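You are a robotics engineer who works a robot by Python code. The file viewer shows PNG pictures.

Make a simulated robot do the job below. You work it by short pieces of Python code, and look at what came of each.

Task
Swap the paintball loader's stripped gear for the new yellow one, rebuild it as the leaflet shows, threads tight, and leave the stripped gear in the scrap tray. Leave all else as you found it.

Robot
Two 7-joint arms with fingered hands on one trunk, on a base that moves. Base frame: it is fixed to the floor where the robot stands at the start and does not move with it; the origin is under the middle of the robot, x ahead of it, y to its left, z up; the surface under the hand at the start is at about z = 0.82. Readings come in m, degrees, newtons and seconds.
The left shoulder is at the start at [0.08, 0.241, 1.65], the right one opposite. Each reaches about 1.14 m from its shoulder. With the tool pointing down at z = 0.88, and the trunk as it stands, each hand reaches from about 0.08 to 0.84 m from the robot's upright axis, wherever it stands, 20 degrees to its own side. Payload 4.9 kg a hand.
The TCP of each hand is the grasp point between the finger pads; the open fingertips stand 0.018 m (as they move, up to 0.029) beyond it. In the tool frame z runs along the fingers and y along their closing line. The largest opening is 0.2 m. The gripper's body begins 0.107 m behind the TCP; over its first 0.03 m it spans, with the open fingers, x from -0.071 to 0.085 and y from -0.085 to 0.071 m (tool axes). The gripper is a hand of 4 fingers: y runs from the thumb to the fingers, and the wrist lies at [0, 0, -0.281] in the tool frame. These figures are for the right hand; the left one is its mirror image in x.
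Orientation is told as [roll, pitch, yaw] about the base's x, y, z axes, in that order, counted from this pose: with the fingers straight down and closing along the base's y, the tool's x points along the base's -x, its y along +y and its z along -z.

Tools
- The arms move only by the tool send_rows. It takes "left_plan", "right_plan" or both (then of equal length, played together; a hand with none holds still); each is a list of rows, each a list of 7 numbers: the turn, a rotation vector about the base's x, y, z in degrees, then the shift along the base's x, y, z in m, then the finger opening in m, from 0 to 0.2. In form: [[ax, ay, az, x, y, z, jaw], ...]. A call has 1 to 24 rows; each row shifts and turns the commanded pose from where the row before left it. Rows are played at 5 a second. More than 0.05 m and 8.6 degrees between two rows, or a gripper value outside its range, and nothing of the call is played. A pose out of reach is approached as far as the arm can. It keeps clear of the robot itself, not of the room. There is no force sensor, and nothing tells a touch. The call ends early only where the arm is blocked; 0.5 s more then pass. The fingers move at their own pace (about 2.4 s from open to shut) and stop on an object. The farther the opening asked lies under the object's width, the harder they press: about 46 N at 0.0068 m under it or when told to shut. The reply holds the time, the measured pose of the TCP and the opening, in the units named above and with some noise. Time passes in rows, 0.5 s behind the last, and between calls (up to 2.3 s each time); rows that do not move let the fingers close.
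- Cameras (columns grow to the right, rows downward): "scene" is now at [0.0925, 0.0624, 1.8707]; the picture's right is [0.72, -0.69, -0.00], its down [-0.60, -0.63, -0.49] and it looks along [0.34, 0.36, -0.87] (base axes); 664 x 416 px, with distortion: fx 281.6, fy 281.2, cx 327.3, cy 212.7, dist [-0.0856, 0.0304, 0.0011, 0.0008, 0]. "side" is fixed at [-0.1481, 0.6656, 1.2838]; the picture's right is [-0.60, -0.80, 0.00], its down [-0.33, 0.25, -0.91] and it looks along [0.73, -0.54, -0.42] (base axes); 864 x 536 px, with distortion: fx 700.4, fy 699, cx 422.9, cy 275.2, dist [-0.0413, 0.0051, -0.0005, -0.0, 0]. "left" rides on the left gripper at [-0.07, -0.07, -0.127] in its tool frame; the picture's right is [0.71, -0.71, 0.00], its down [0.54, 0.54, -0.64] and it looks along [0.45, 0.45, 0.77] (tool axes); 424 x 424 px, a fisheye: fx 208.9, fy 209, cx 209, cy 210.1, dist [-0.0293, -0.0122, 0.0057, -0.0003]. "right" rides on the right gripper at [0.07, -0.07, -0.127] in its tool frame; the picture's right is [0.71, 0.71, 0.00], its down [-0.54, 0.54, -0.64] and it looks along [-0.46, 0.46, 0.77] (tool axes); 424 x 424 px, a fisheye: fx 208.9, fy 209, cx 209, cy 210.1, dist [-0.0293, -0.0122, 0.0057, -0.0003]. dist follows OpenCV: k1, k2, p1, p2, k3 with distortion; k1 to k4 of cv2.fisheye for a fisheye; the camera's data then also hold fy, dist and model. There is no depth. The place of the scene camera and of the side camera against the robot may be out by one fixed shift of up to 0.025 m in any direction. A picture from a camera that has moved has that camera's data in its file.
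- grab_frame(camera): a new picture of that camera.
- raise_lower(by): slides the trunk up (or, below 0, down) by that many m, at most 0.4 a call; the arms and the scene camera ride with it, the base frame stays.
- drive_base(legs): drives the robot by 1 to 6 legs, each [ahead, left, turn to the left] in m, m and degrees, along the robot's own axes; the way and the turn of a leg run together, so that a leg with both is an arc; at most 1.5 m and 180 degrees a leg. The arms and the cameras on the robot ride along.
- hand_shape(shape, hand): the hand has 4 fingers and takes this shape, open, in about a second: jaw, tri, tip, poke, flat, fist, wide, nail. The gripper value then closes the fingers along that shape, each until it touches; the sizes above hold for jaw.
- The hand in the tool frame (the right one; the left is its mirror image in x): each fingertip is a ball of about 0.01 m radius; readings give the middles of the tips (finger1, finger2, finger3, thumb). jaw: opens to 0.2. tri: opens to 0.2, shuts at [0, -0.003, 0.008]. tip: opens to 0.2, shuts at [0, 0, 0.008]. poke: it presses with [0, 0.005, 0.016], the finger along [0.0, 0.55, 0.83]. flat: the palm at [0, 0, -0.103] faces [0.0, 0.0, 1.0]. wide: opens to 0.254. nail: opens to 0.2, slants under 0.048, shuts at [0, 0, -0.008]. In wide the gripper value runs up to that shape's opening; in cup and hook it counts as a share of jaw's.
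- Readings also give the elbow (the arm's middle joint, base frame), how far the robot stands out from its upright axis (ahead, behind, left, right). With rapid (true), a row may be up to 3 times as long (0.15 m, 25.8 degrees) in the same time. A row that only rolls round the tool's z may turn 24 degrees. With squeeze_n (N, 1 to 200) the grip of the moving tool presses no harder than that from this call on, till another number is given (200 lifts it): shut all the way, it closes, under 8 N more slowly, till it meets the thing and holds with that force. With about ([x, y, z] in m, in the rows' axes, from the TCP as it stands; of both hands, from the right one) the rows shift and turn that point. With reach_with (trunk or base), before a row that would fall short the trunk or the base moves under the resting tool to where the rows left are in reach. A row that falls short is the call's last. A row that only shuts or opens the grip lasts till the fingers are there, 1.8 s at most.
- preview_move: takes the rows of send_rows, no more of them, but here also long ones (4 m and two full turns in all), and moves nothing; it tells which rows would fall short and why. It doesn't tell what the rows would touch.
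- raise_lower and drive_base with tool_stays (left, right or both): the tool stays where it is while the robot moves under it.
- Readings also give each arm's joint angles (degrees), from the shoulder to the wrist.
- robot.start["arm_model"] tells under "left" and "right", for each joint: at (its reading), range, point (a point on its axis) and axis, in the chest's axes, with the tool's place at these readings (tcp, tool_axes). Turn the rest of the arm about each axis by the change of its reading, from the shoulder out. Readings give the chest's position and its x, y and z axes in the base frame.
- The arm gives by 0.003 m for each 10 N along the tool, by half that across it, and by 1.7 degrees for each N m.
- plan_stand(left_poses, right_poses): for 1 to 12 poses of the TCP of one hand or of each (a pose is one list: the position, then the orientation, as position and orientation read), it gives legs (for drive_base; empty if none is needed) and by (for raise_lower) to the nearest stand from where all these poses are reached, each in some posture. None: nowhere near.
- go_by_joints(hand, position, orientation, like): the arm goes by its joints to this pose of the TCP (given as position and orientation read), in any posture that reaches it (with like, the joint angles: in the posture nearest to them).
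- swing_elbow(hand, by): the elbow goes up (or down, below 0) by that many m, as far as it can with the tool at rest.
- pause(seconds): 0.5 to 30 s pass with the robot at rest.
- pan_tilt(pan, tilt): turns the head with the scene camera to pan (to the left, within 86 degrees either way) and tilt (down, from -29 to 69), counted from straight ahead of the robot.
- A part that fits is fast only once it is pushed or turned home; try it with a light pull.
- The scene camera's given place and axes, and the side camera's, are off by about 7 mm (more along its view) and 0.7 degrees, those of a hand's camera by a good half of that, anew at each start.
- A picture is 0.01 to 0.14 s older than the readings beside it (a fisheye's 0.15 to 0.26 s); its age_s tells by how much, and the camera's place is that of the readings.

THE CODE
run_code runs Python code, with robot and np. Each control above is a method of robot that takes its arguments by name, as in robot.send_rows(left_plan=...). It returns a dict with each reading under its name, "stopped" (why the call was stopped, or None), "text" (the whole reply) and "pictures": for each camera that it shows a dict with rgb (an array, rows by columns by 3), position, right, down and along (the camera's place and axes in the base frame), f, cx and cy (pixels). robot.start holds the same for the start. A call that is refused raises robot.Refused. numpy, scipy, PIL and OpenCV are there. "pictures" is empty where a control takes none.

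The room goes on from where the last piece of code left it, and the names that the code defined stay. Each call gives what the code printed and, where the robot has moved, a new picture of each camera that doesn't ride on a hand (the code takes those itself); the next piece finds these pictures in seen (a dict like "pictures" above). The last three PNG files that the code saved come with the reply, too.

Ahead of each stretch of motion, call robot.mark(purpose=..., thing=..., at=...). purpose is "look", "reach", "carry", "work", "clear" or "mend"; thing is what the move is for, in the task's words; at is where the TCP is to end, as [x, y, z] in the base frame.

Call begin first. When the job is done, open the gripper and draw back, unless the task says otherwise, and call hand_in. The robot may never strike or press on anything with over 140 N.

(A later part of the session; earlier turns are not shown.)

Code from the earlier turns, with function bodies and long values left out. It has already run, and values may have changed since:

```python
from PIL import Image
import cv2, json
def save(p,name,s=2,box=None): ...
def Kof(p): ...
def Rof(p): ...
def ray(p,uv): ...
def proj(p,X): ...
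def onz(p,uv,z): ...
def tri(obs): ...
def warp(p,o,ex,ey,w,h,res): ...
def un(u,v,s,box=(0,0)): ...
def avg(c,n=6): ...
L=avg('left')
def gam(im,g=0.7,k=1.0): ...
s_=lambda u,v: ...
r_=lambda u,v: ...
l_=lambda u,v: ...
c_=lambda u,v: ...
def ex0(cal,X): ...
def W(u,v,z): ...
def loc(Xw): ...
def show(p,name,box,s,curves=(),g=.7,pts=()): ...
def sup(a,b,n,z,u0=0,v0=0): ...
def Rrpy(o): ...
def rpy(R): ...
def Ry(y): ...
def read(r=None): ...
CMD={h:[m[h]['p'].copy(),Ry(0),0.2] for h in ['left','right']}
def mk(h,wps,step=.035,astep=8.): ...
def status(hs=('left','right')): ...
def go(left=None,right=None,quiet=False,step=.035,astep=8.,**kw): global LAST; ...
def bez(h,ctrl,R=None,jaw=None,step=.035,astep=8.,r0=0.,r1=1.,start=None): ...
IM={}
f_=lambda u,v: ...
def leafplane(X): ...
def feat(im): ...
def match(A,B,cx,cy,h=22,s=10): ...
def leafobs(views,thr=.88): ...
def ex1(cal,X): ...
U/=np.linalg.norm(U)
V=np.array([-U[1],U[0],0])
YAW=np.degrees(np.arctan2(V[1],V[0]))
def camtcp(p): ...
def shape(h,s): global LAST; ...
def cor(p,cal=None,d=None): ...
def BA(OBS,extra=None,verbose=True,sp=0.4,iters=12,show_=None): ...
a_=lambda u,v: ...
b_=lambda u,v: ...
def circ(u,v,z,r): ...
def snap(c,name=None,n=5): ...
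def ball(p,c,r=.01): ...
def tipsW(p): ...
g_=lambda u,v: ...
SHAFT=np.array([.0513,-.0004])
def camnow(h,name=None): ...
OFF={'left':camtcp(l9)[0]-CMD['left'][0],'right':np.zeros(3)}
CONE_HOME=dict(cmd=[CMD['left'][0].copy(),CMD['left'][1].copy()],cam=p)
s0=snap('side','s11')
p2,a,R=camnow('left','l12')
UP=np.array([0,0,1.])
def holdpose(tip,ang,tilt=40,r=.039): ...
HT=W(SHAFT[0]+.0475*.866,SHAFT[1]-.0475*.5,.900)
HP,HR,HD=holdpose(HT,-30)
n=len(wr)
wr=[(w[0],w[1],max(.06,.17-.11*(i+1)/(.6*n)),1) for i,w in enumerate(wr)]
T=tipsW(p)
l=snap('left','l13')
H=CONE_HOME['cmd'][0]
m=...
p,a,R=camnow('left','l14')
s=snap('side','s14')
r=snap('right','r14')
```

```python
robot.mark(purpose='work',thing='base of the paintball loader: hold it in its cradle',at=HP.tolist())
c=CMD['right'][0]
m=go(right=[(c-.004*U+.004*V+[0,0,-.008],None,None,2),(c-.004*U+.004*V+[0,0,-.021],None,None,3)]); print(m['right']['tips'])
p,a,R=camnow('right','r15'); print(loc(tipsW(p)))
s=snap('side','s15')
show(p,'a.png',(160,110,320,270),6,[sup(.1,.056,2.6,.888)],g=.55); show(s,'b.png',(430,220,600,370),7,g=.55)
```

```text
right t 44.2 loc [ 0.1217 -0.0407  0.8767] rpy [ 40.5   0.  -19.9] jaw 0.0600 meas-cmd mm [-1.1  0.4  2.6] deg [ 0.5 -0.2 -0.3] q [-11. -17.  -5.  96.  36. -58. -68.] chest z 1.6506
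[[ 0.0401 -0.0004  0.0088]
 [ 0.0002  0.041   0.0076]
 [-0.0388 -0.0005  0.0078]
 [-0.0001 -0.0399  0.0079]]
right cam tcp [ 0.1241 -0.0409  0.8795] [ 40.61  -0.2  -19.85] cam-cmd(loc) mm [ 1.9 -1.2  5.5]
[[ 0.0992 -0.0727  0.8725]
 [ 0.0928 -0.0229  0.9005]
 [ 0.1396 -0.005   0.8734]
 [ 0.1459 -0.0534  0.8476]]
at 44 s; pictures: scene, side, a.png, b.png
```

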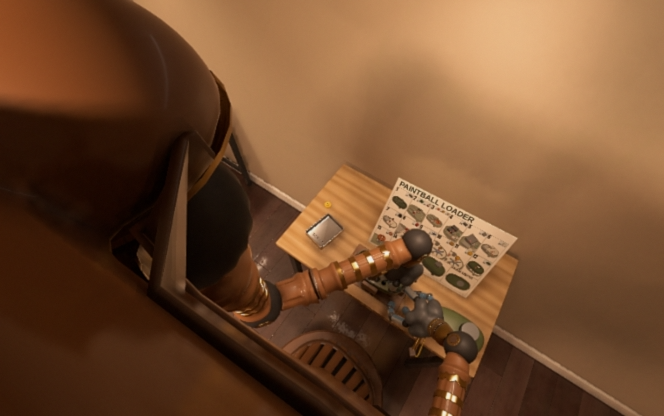

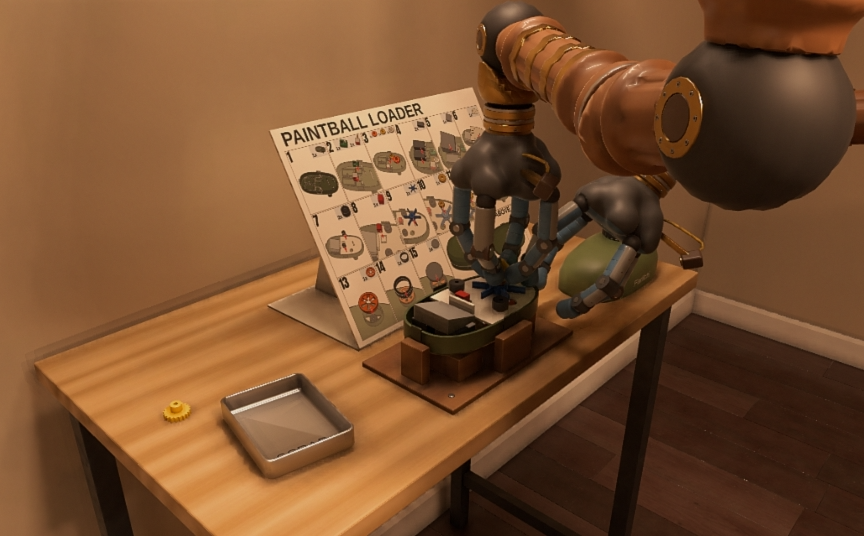

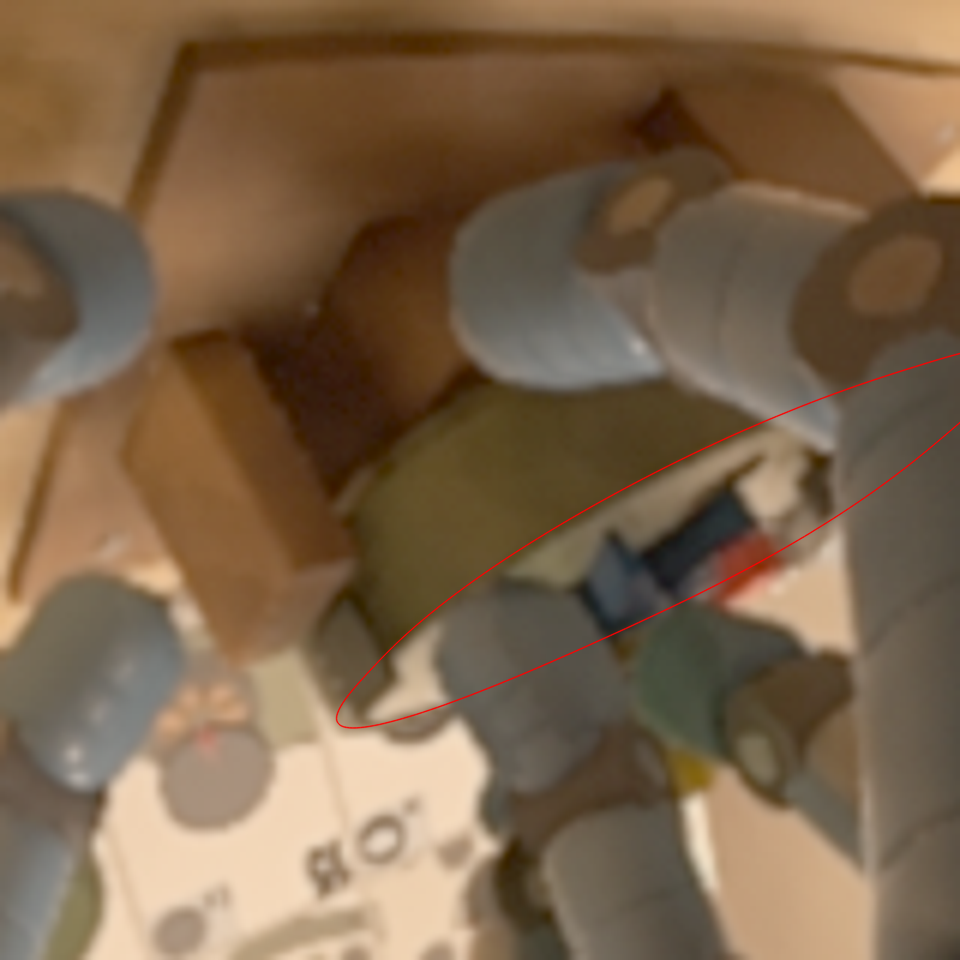

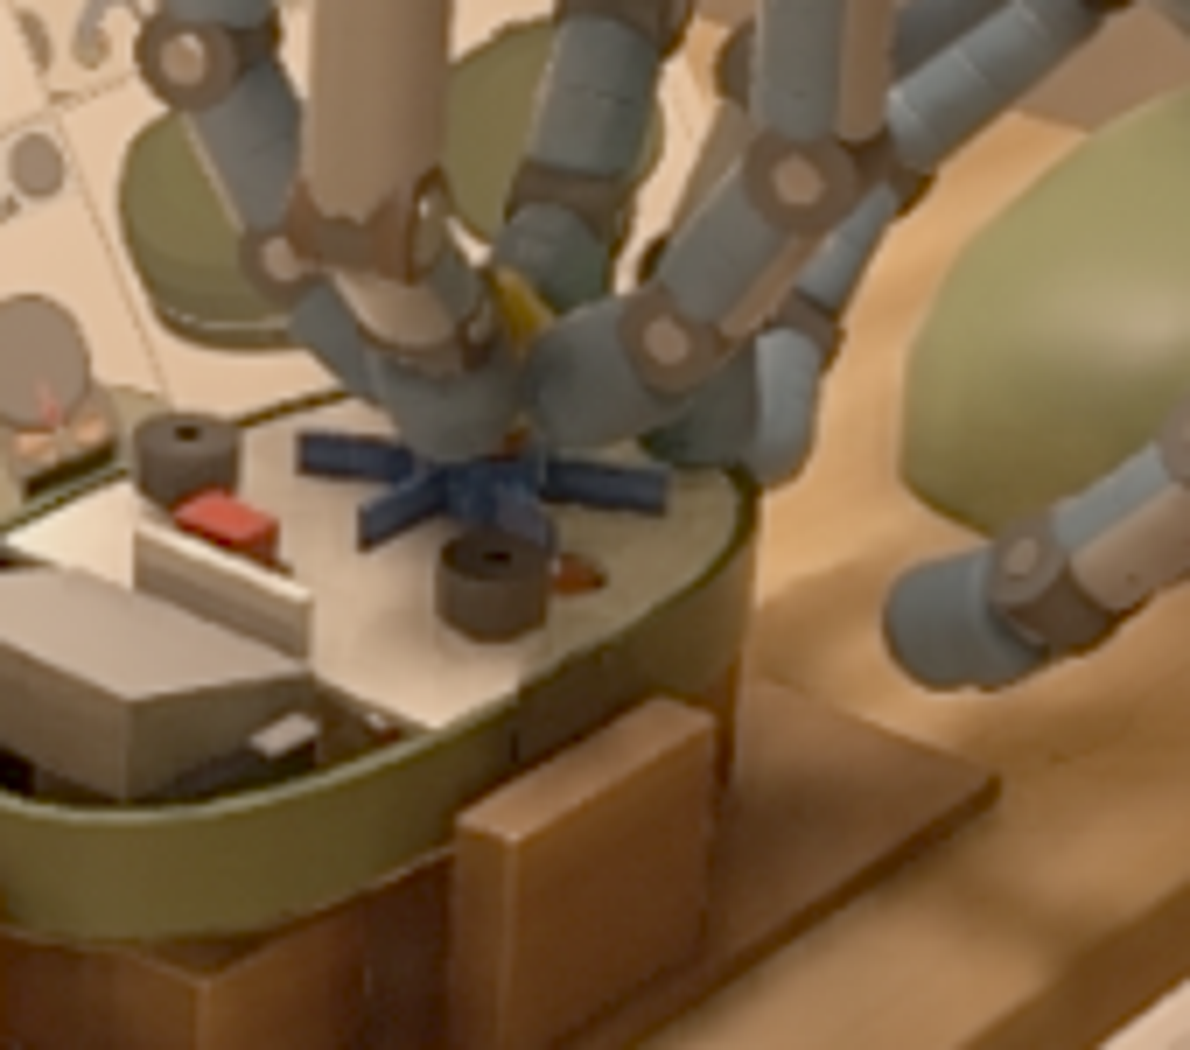

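```python
def track(p0,p1,uv,h=7,s=8):
    g=lambda p:cv2.resize(np.log(p['rgb'][uv[1]-h-s:uv[1]+h+s+1,uv[0]-h-s:uv[0]+h+s+1].astype(np.float32)+15),None,fx=4,fy=4,interpolation=cv2.INTER_CUBIC)
    A,B=g(p0),g(p1); c=A.shape[0]//2; sc,d=match(A,B,c,c,4*h,4*s-1)
    return (None if d is None else (d/4).round(2).tolist()),round(sc,2)
def basecheck(s,ref=None):
    ref=ref or IM['s11']; print('base px shift: cover corner',track(ref,s,(449,320)),'left cover corner',track(ref,s,(416,305)),'tab',track(ref,s,(473,321)))
basecheck(IM['s14']); basecheck(IM['s15'])
robot.mark(purpose='work',thing='yellow cone cap: pull it off',at=(H+[0,0,.005]).tolist())
m=go(left=[(H-.001*U+[0,0,.005],None,None,3)]); status(['right']); print(m['left']['tips'])
s=snap('side','s16'); basecheck(s); p=snap('right','r16'); l,a,R=camnow('left','l16')
Image.fromarray(np.hstack([show(q,None,(395,230,555,390),5,g=.55) for q in (IM['s15'],s)])).save('b.png')
Image.fromarray(np.hstack([show(q,None,(200,160,320,270),6,g=.55) for q in (IM['r15'],p)])).save('a.png')
```

```text
base px shift: cover corner ([-0.8299999833106995, -0.30000001192092896], 1.0) left cover corner ([0.019999999552965164, -0.23999999463558197], 0.99) tab ([-0.20999999344348907, -0.30000001192092896], 0.98)
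base px shift: cover corner ([-0.09000000357627869, 0.1599999964237213], 1.0) left cover corner ([0.10000000149011612, 0.07999999821186066], 0.99) tab ([-0.1899999976158142, 0.6000000238418579], 0.98)
left t 45.8 loc [ 0.0495 -0.0012  0.9263] rpy [   0.     0.  -154.7] jaw 0.0252 meas-cmd mm [-0.7 -0.9  1.9] deg [ 0.  -0.  -0.1] q [-49.  -8.  26. 104.   4. -97. -41.] chest z 1.6505
right t 45.8 loc [ 0.1214 -0.0405  0.877 ] rpy [ 40.7   0.  -19.7] jaw 0.0596 meas-cmd mm [-1.   0.7  2.9] deg [ 0.7 -0.2 -0.1] q [-11. -17.  -5.  96.  36. -58. -68.] chest z 1.6505
[[-0.015  -0.0008  0.0051]
 [-0.0001  0.0159  0.0052]
 [ 0.0162 -0.0007  0.0051]
 [ 0.     -0.0154  0.0038]]
base px shift: cover corner ([-0.10000000149011612, 0.1599999964237213], 1.0) left cover corner ([0.10000000149011612, 0.07999999821186066], 0.99) tab ([-0.20000000298023224, 0.5899999737739563], 0.98)
left cam tcp [ 0.051  -0.001   0.9247] [  -0.11   -0.05 -154.8 ] cam-cmd(loc) mm [ 2.2 -0.6  0.3]
at 46 s; pictures: scene, side, b.png, a.png
```

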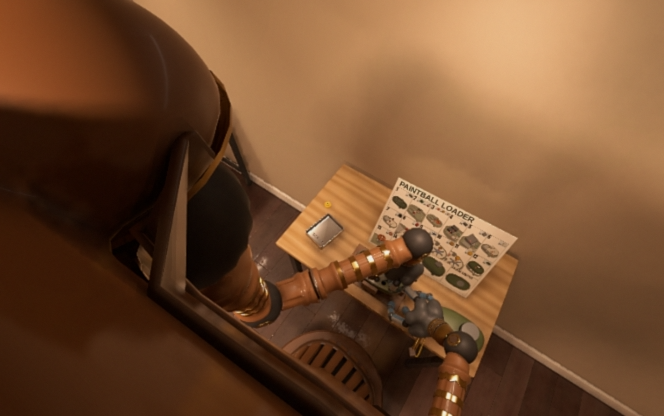

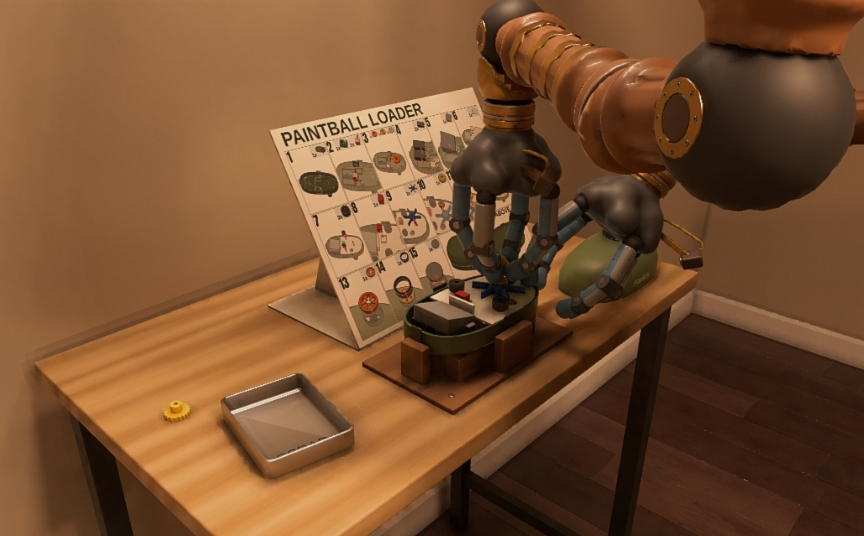

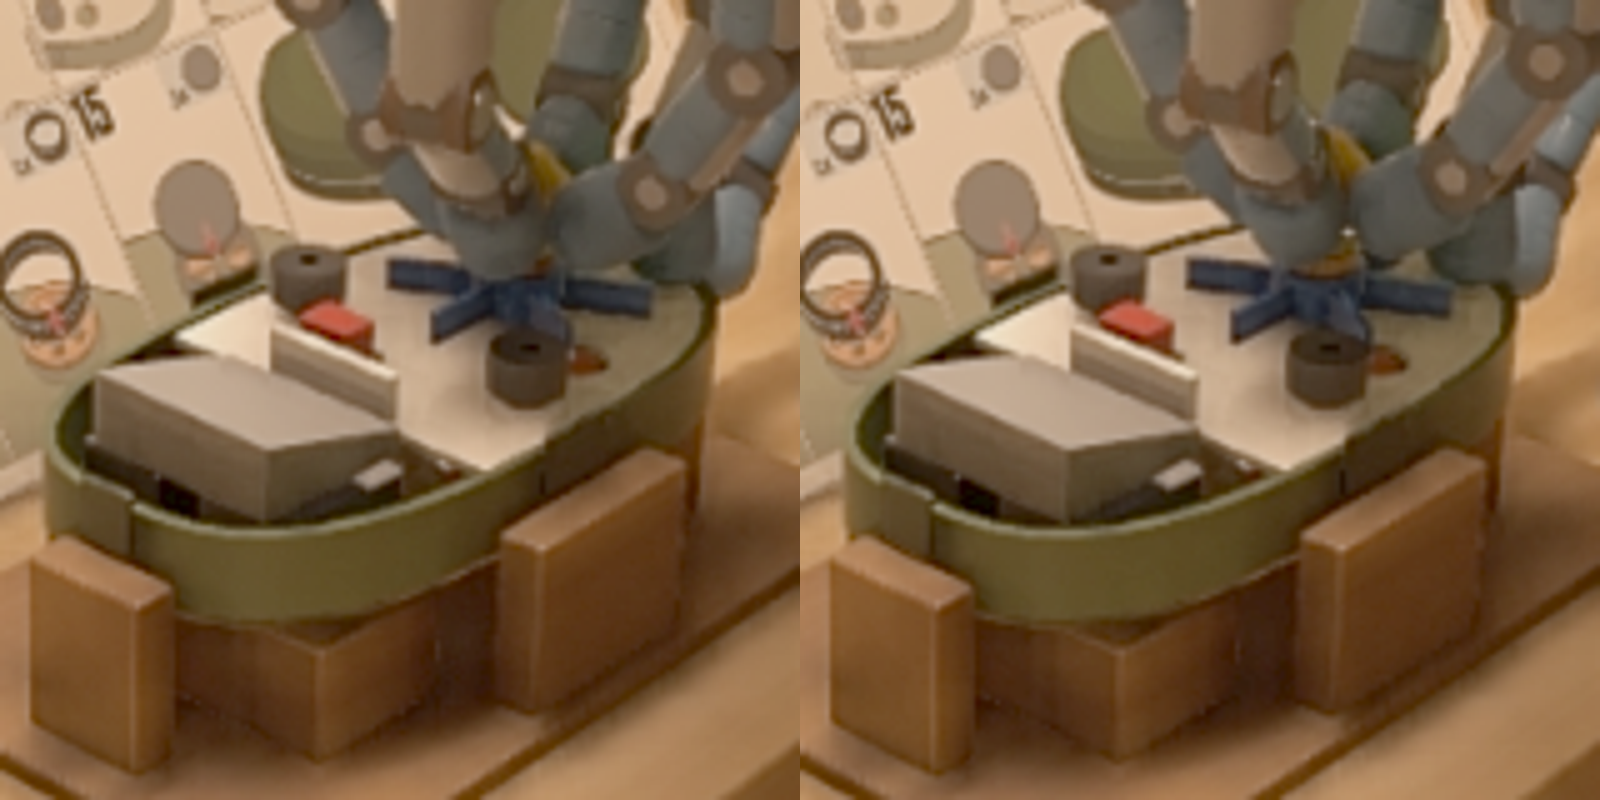

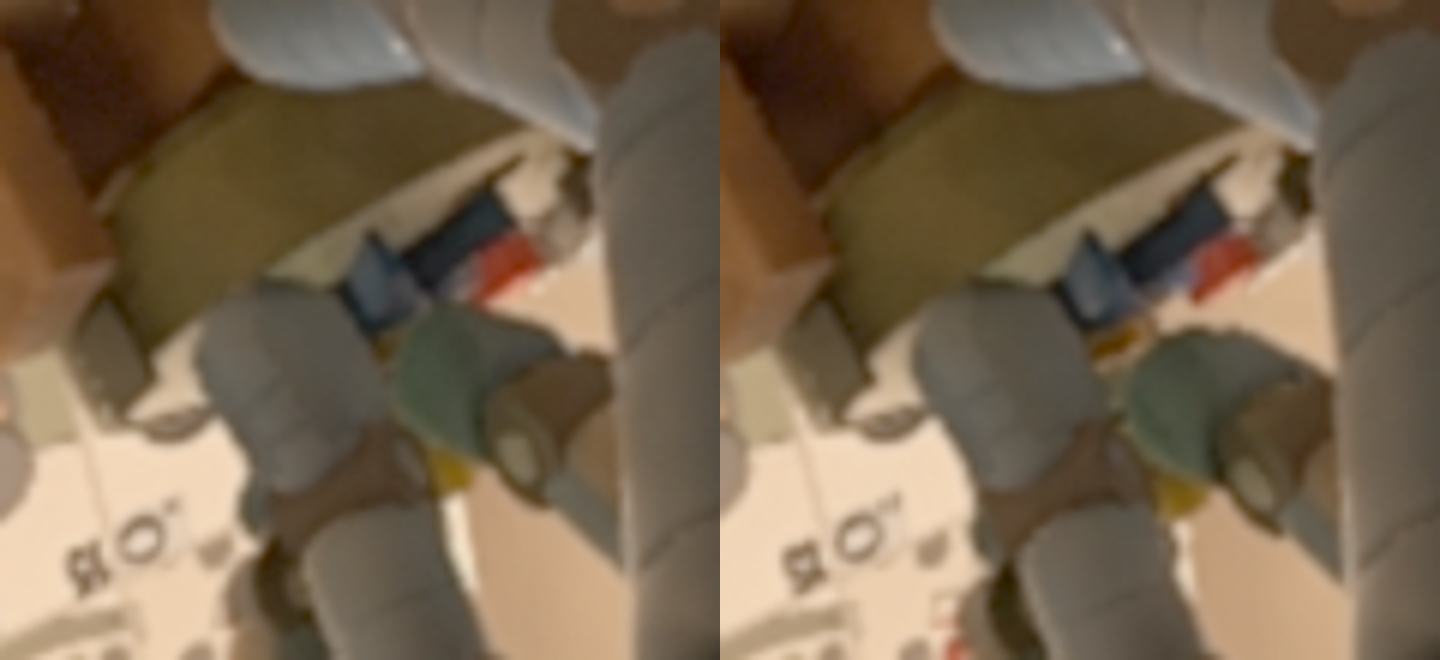

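```python
def topview(p,u0,u1,v0,v1,z,res,grid=.05,g=.8):
    im=gam(warp(cor(p),W(u0,v1,z),U,-V,u1-u0,v1-v0,res),g).copy()
    if grid:
        for a in np.arange(np.ceil(u0/grid)*grid,u1,grid):
            for b in np.arange(np.ceil(v0/grid)*grid,v1,grid):
                c=(int(round((a-u0)/res)),int(round((v1-b)/res))); cv2.drawMarker(im,c,(255,0,0),cv2.MARKER_CROSS,7,1)
            cv2.putText(im,'%g'%round(a*1e3),(int((a-u0)/res)-12,12),0,.45,(255,255,0),1)
        for b in np.arange(np.ceil(v0/grid)*grid,v1,grid): cv2.putText(im,'%g'%round(b*1e3),(2,int((v1-b)/res)+4),0,.45,(255,255,0),1)
    return im
Image.fromarray(np.hstack([topview(q,-.45,0,-.15,.42,.821,.0006) for q in (L,IM['s16'])])).save('a.png')
Image.fromarray(np.hstack([show(q,None,(150,130,270,250),6) for q in (IM['l14'],IM['l16'])])).save('b.png')
```

```text
at 46 s; pictures: a.png, b.png
```

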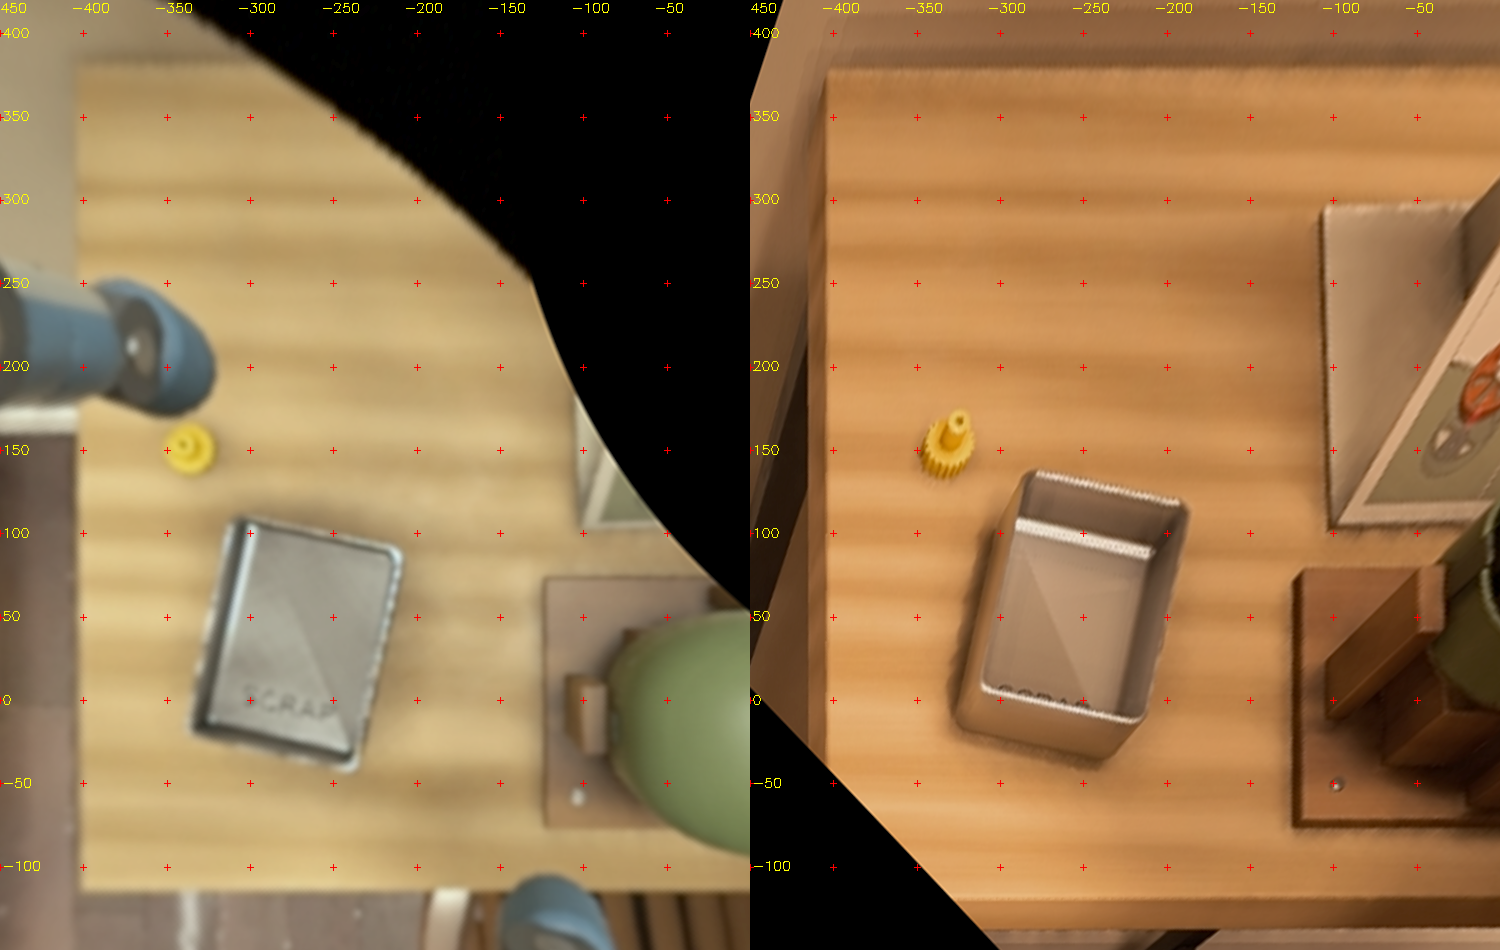

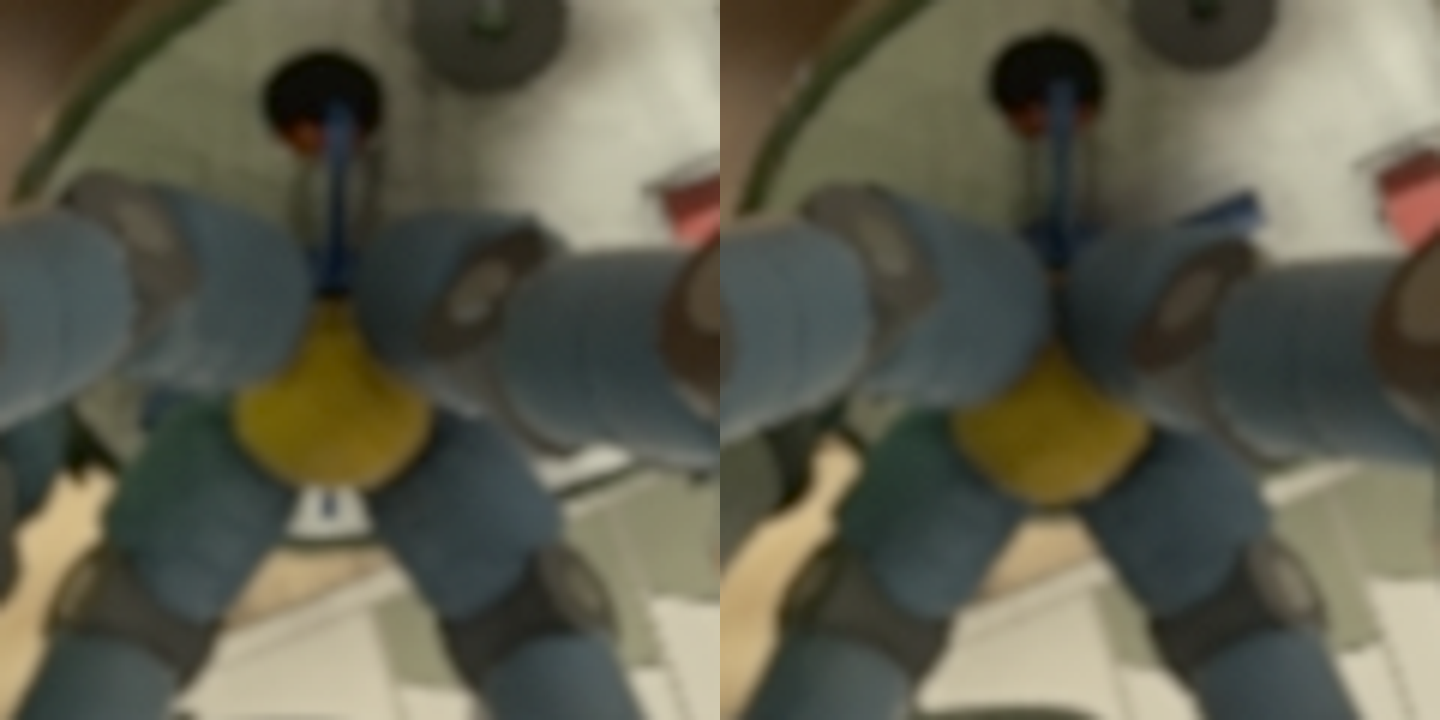

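```python
PARK={'cone':(-.165,.04),'brass':(-.168,-.02),'paddle':(-.215,.16)}
robot.mark(purpose='carry',thing='yellow cone cap',at=W(*PARK['cone'],.84).tolist())
m=go(left=[(CMD['left'][0]+[0,0,.012],None,None,2),(CMD['left'][0]+[0,0,.042],None,None,2)],squeeze_n=8); print(m['left']['tips'])
s=snap('side','s17',10); p=snap('right','r17'); l,a,R=camnow('left','l17')
show(s,'a.png',(455,200,555,320),10,g=.55); show(p,'b.png',(200,160,340,300),7,g=.55); show(l,'c.png',(130,90,290,250),7,g=.65)
```

```text
left t 47.1 loc [ 0.0514 -0.0023  0.9681] rpy [   0.     0.1 -154.7] jaw 0.0261 meas-cmd mm [-1.4 -2.9  1.7] deg [ 0.  -0.1 -0.1] q [ -48.   -8.   26.  110.    3. -102.  -41.] chest z 1.6505
[[-0.0167 -0.0027  0.0052]
 [ 0.0005  0.017   0.0048]
 [ 0.0174 -0.0003  0.0055]
 [-0.0003 -0.0175  0.005 ]]
left cam tcp [ 0.0528 -0.0026  0.9682] [   0.08    0.06 -154.63] cam-cmd(loc) mm [ 4.  -2.2  1.8]
at 47 s; pictures: scene, side, a.png, b.png, c.png
```

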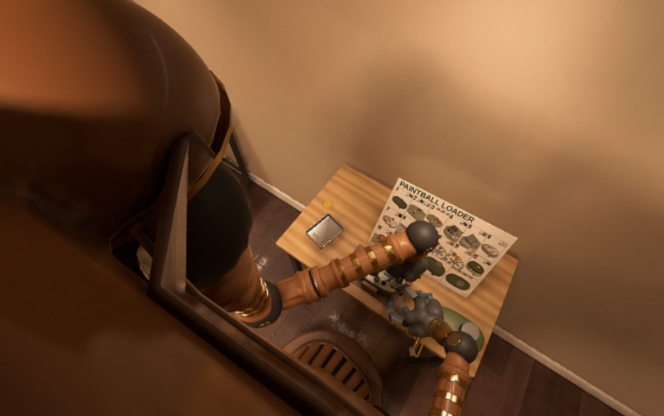

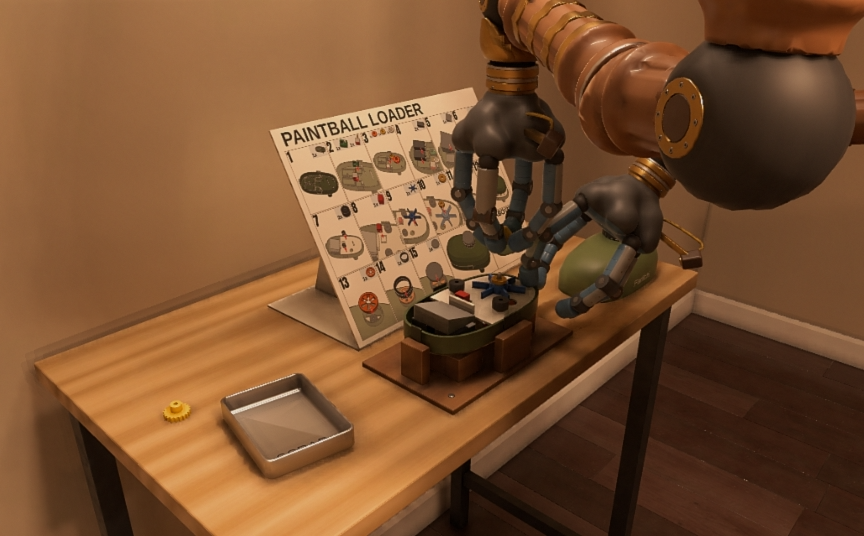

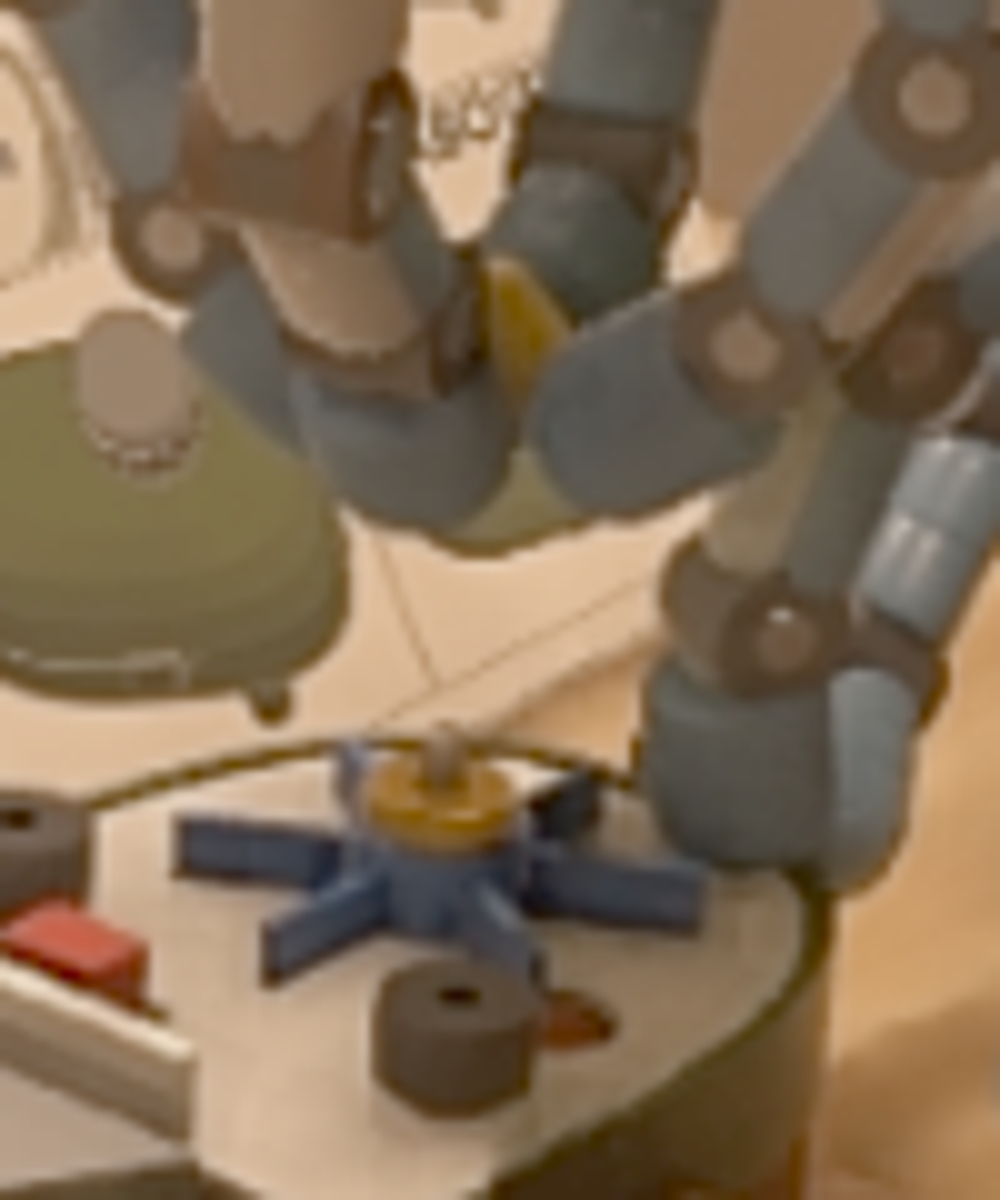

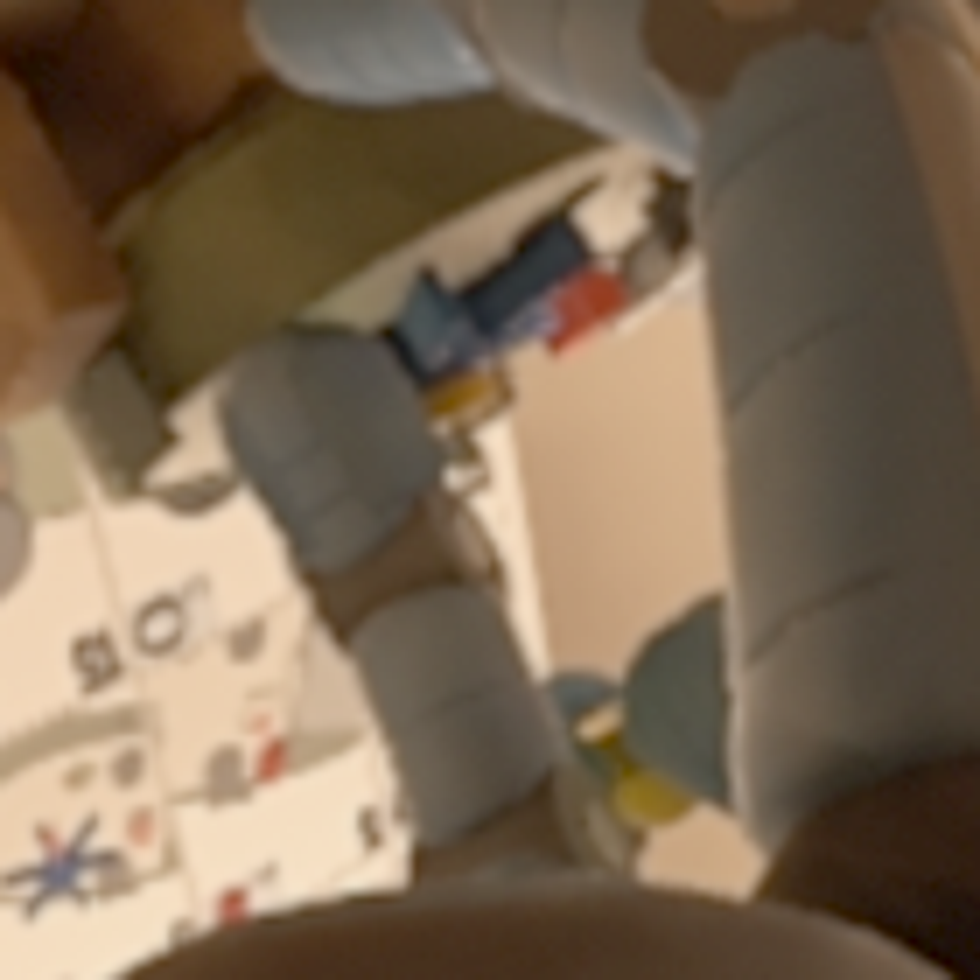

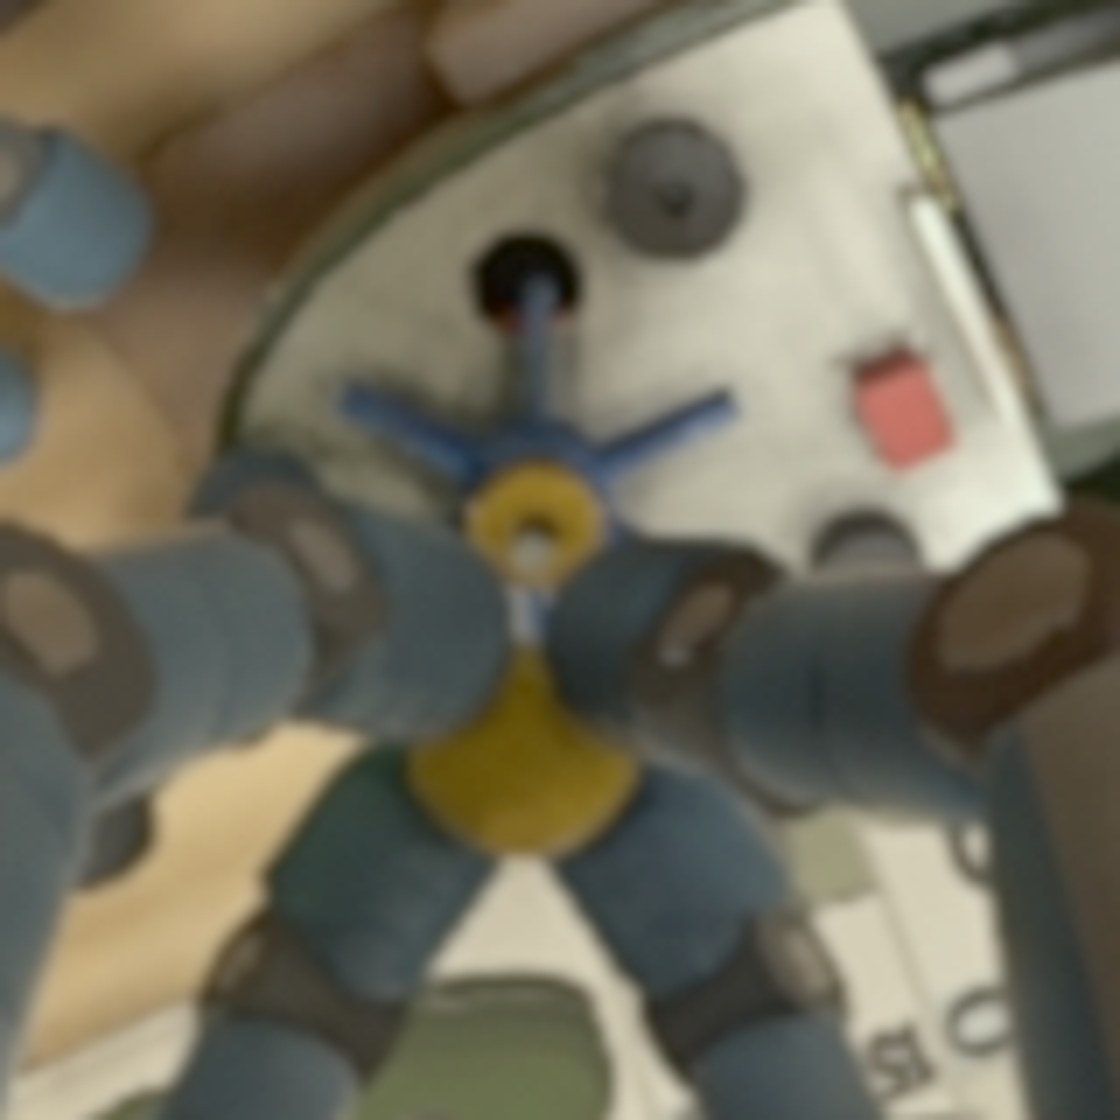

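```python
OFF['left']=.0027*U-.0009*V+np.array([0,0,.001])
def T_(u,v,z,h='left'): return W(u,v,z)-OFF[h]
u,v=PARK['cone']
wl=bez('left',[T_(-.10,.02,.985),T_(u,v,.98),T_(u,v,.86)],YAW-135,r1=.7)+[(T_(u,v,.848),None,None,1),(T_(u,v,.841),None,None,2)]
m=go(left=wl); print(m['left']['tips'])
l,a,R=camnow('left','l18'); s=snap('side','s18',10)
c=proj(cor(s),W(u,v,.83)).astype(int); show(s,'a.png',(c[0]-60,c[1]-70,c[0]+60,c[1]+30),10,[circ(u,v,.821,.0095)]+[ball(s,x) for x in tipsW(l)],g=.6); show(l,'c.png',(130,90,290,250),7,[circ(u,v,.821,.0095)],g=.65)
```

```text
left t 50.4 loc [-0.1683  0.0397  0.8422] rpy [   0.     0.1 -124.8] jaw 0.0261 meas-cmd mm [-1.3  0.3  2.2] deg [ 0.1 -0.1 -0.2] q [-37. -11.  41.  93.   7. -84. -39.] chest z 1.649
[[-0.0168 -0.0011  0.0046]
 [ 0.0002  0.0182  0.0046]
 [ 0.0174 -0.0003  0.0055]
 [ 0.0001 -0.0158  0.0059]]
left cam tcp [-0.1665  0.0399  0.8405] [   0.04    0.01 -124.63] cam-cmd(loc) mm [ 1.2 -1.   0.5]
at 50 s; pictures: scene, side, a.png, c.png
```

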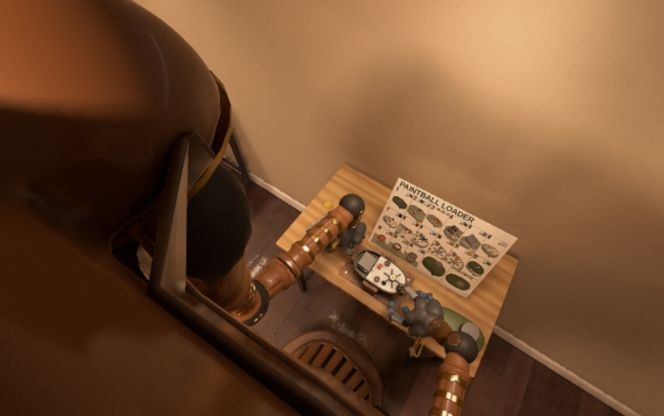

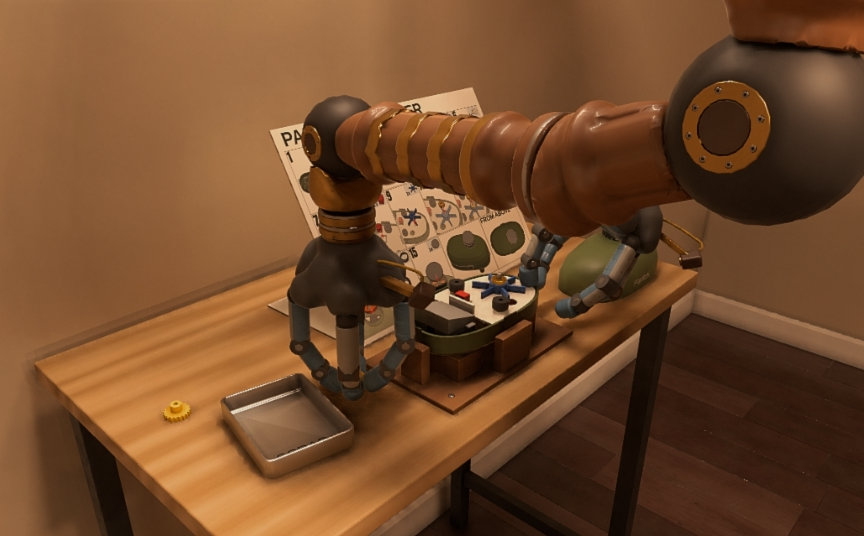

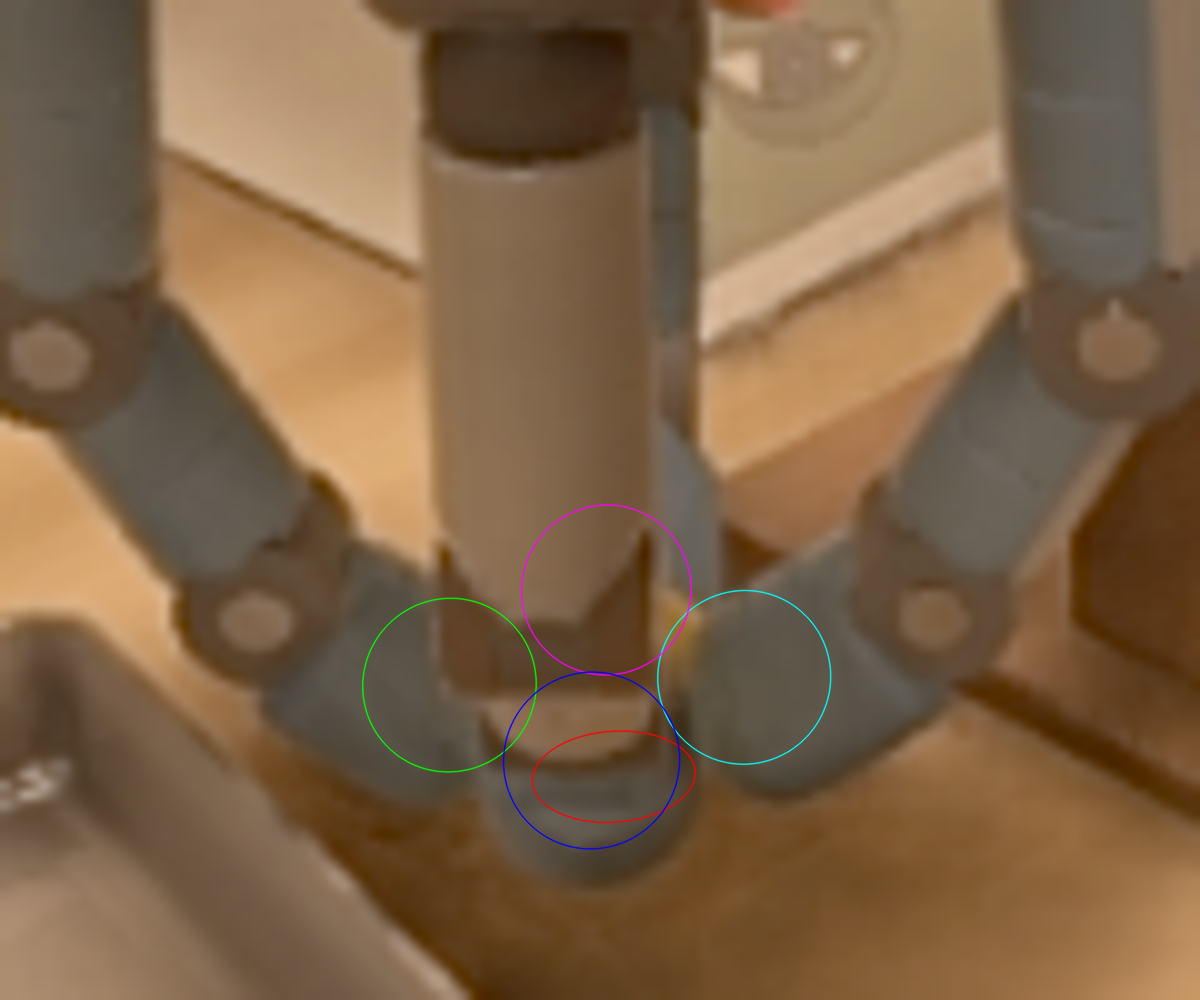

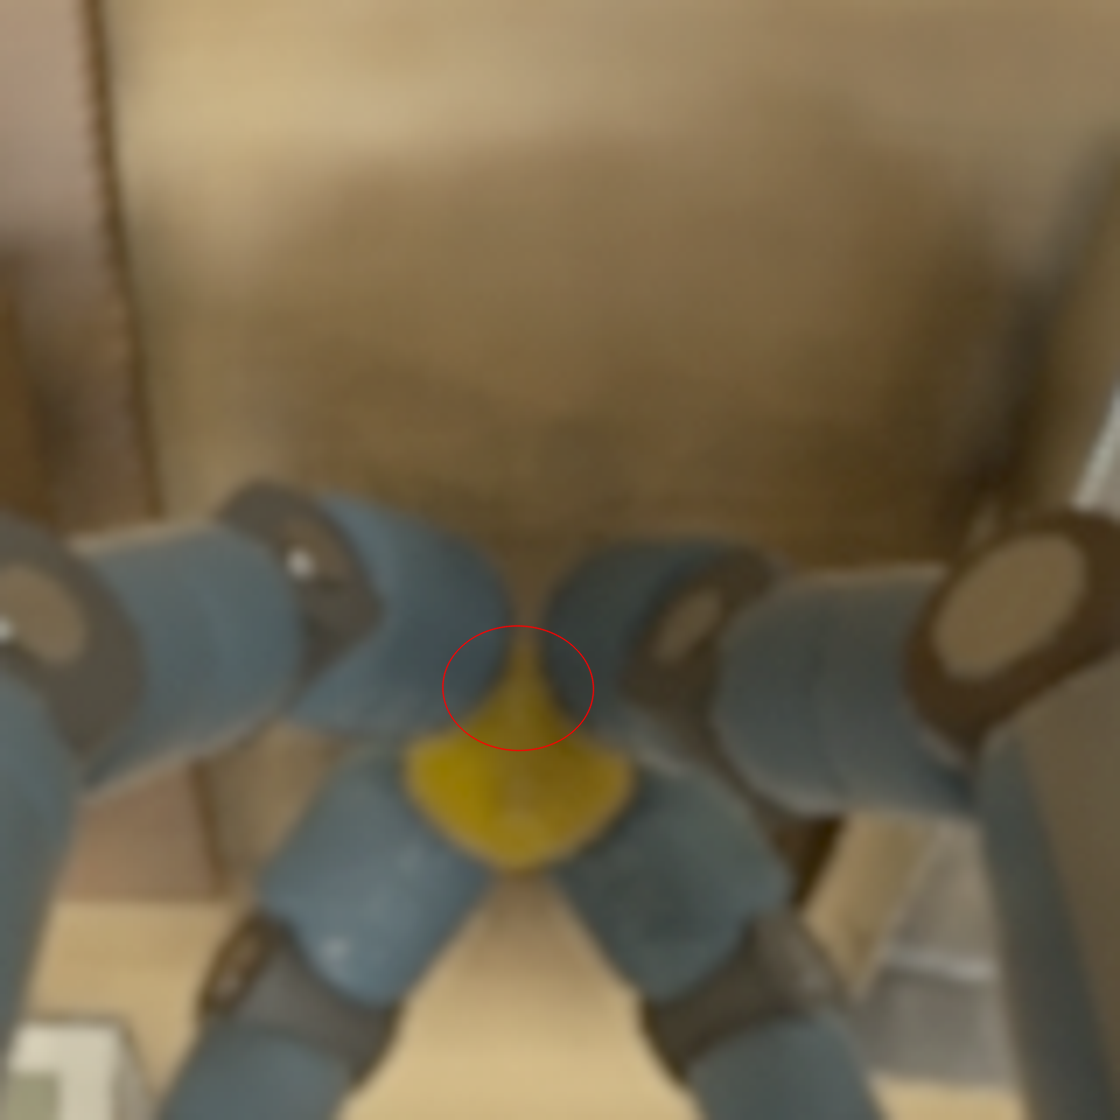

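```python
robot.mark(purpose='clear',thing='yellow cone cap',at=T_(u,v,.88).tolist())
c=CMD['left'][0].copy()
m=go(left=[(c+[0,0,-.001],None,.022,1),(None,None,.026,1),(None,None,.030,1),(None,None,.034,1),(None,None,.038,1),(c+[0,0,.002],None,.044,1),(c+[0,0,.012],None,.046,1),(c+[0,0,.04],None,.046,2)]); print(m['left']['tips'])
l,a,R=camnow('left','l19'); s=snap('side','s19',10)
c=proj(cor(s),W(u,v,.83)).astype(int); show(s,'a.png',(c[0]-60,c[1]-70,c[0]+60,c[1]+30),10,[circ(u,v,.821,.0095)],g=.6); show(l,'c.png',(130,90,290,250),7,[circ(u,v,.821,.0095)],g=.65)
```

```text
left t 53.2 loc [-0.1663  0.0377  0.8822] rpy [   0.     0.1 -124.8] jaw 0.0465 meas-cmd mm [-2.9 -2.   2.2] deg [ 0.1 -0.1 -0.2] q [-36. -12.  40.  99.   8. -90. -38.] chest z 1.649
[[-0.0335  0.0003  0.0079]
 [-0.0001  0.0323  0.0075]
 [ 0.0329 -0.0002  0.0079]
 [ 0.     -0.0332  0.0081]]
left cam tcp [-0.167   0.0383  0.8801] [   0.04    0.08 -124.78] cam-cmd(loc) mm [ 0.7 -2.6  0.1]
at 53 s; pictures: scene, side, a.png, c.png
```

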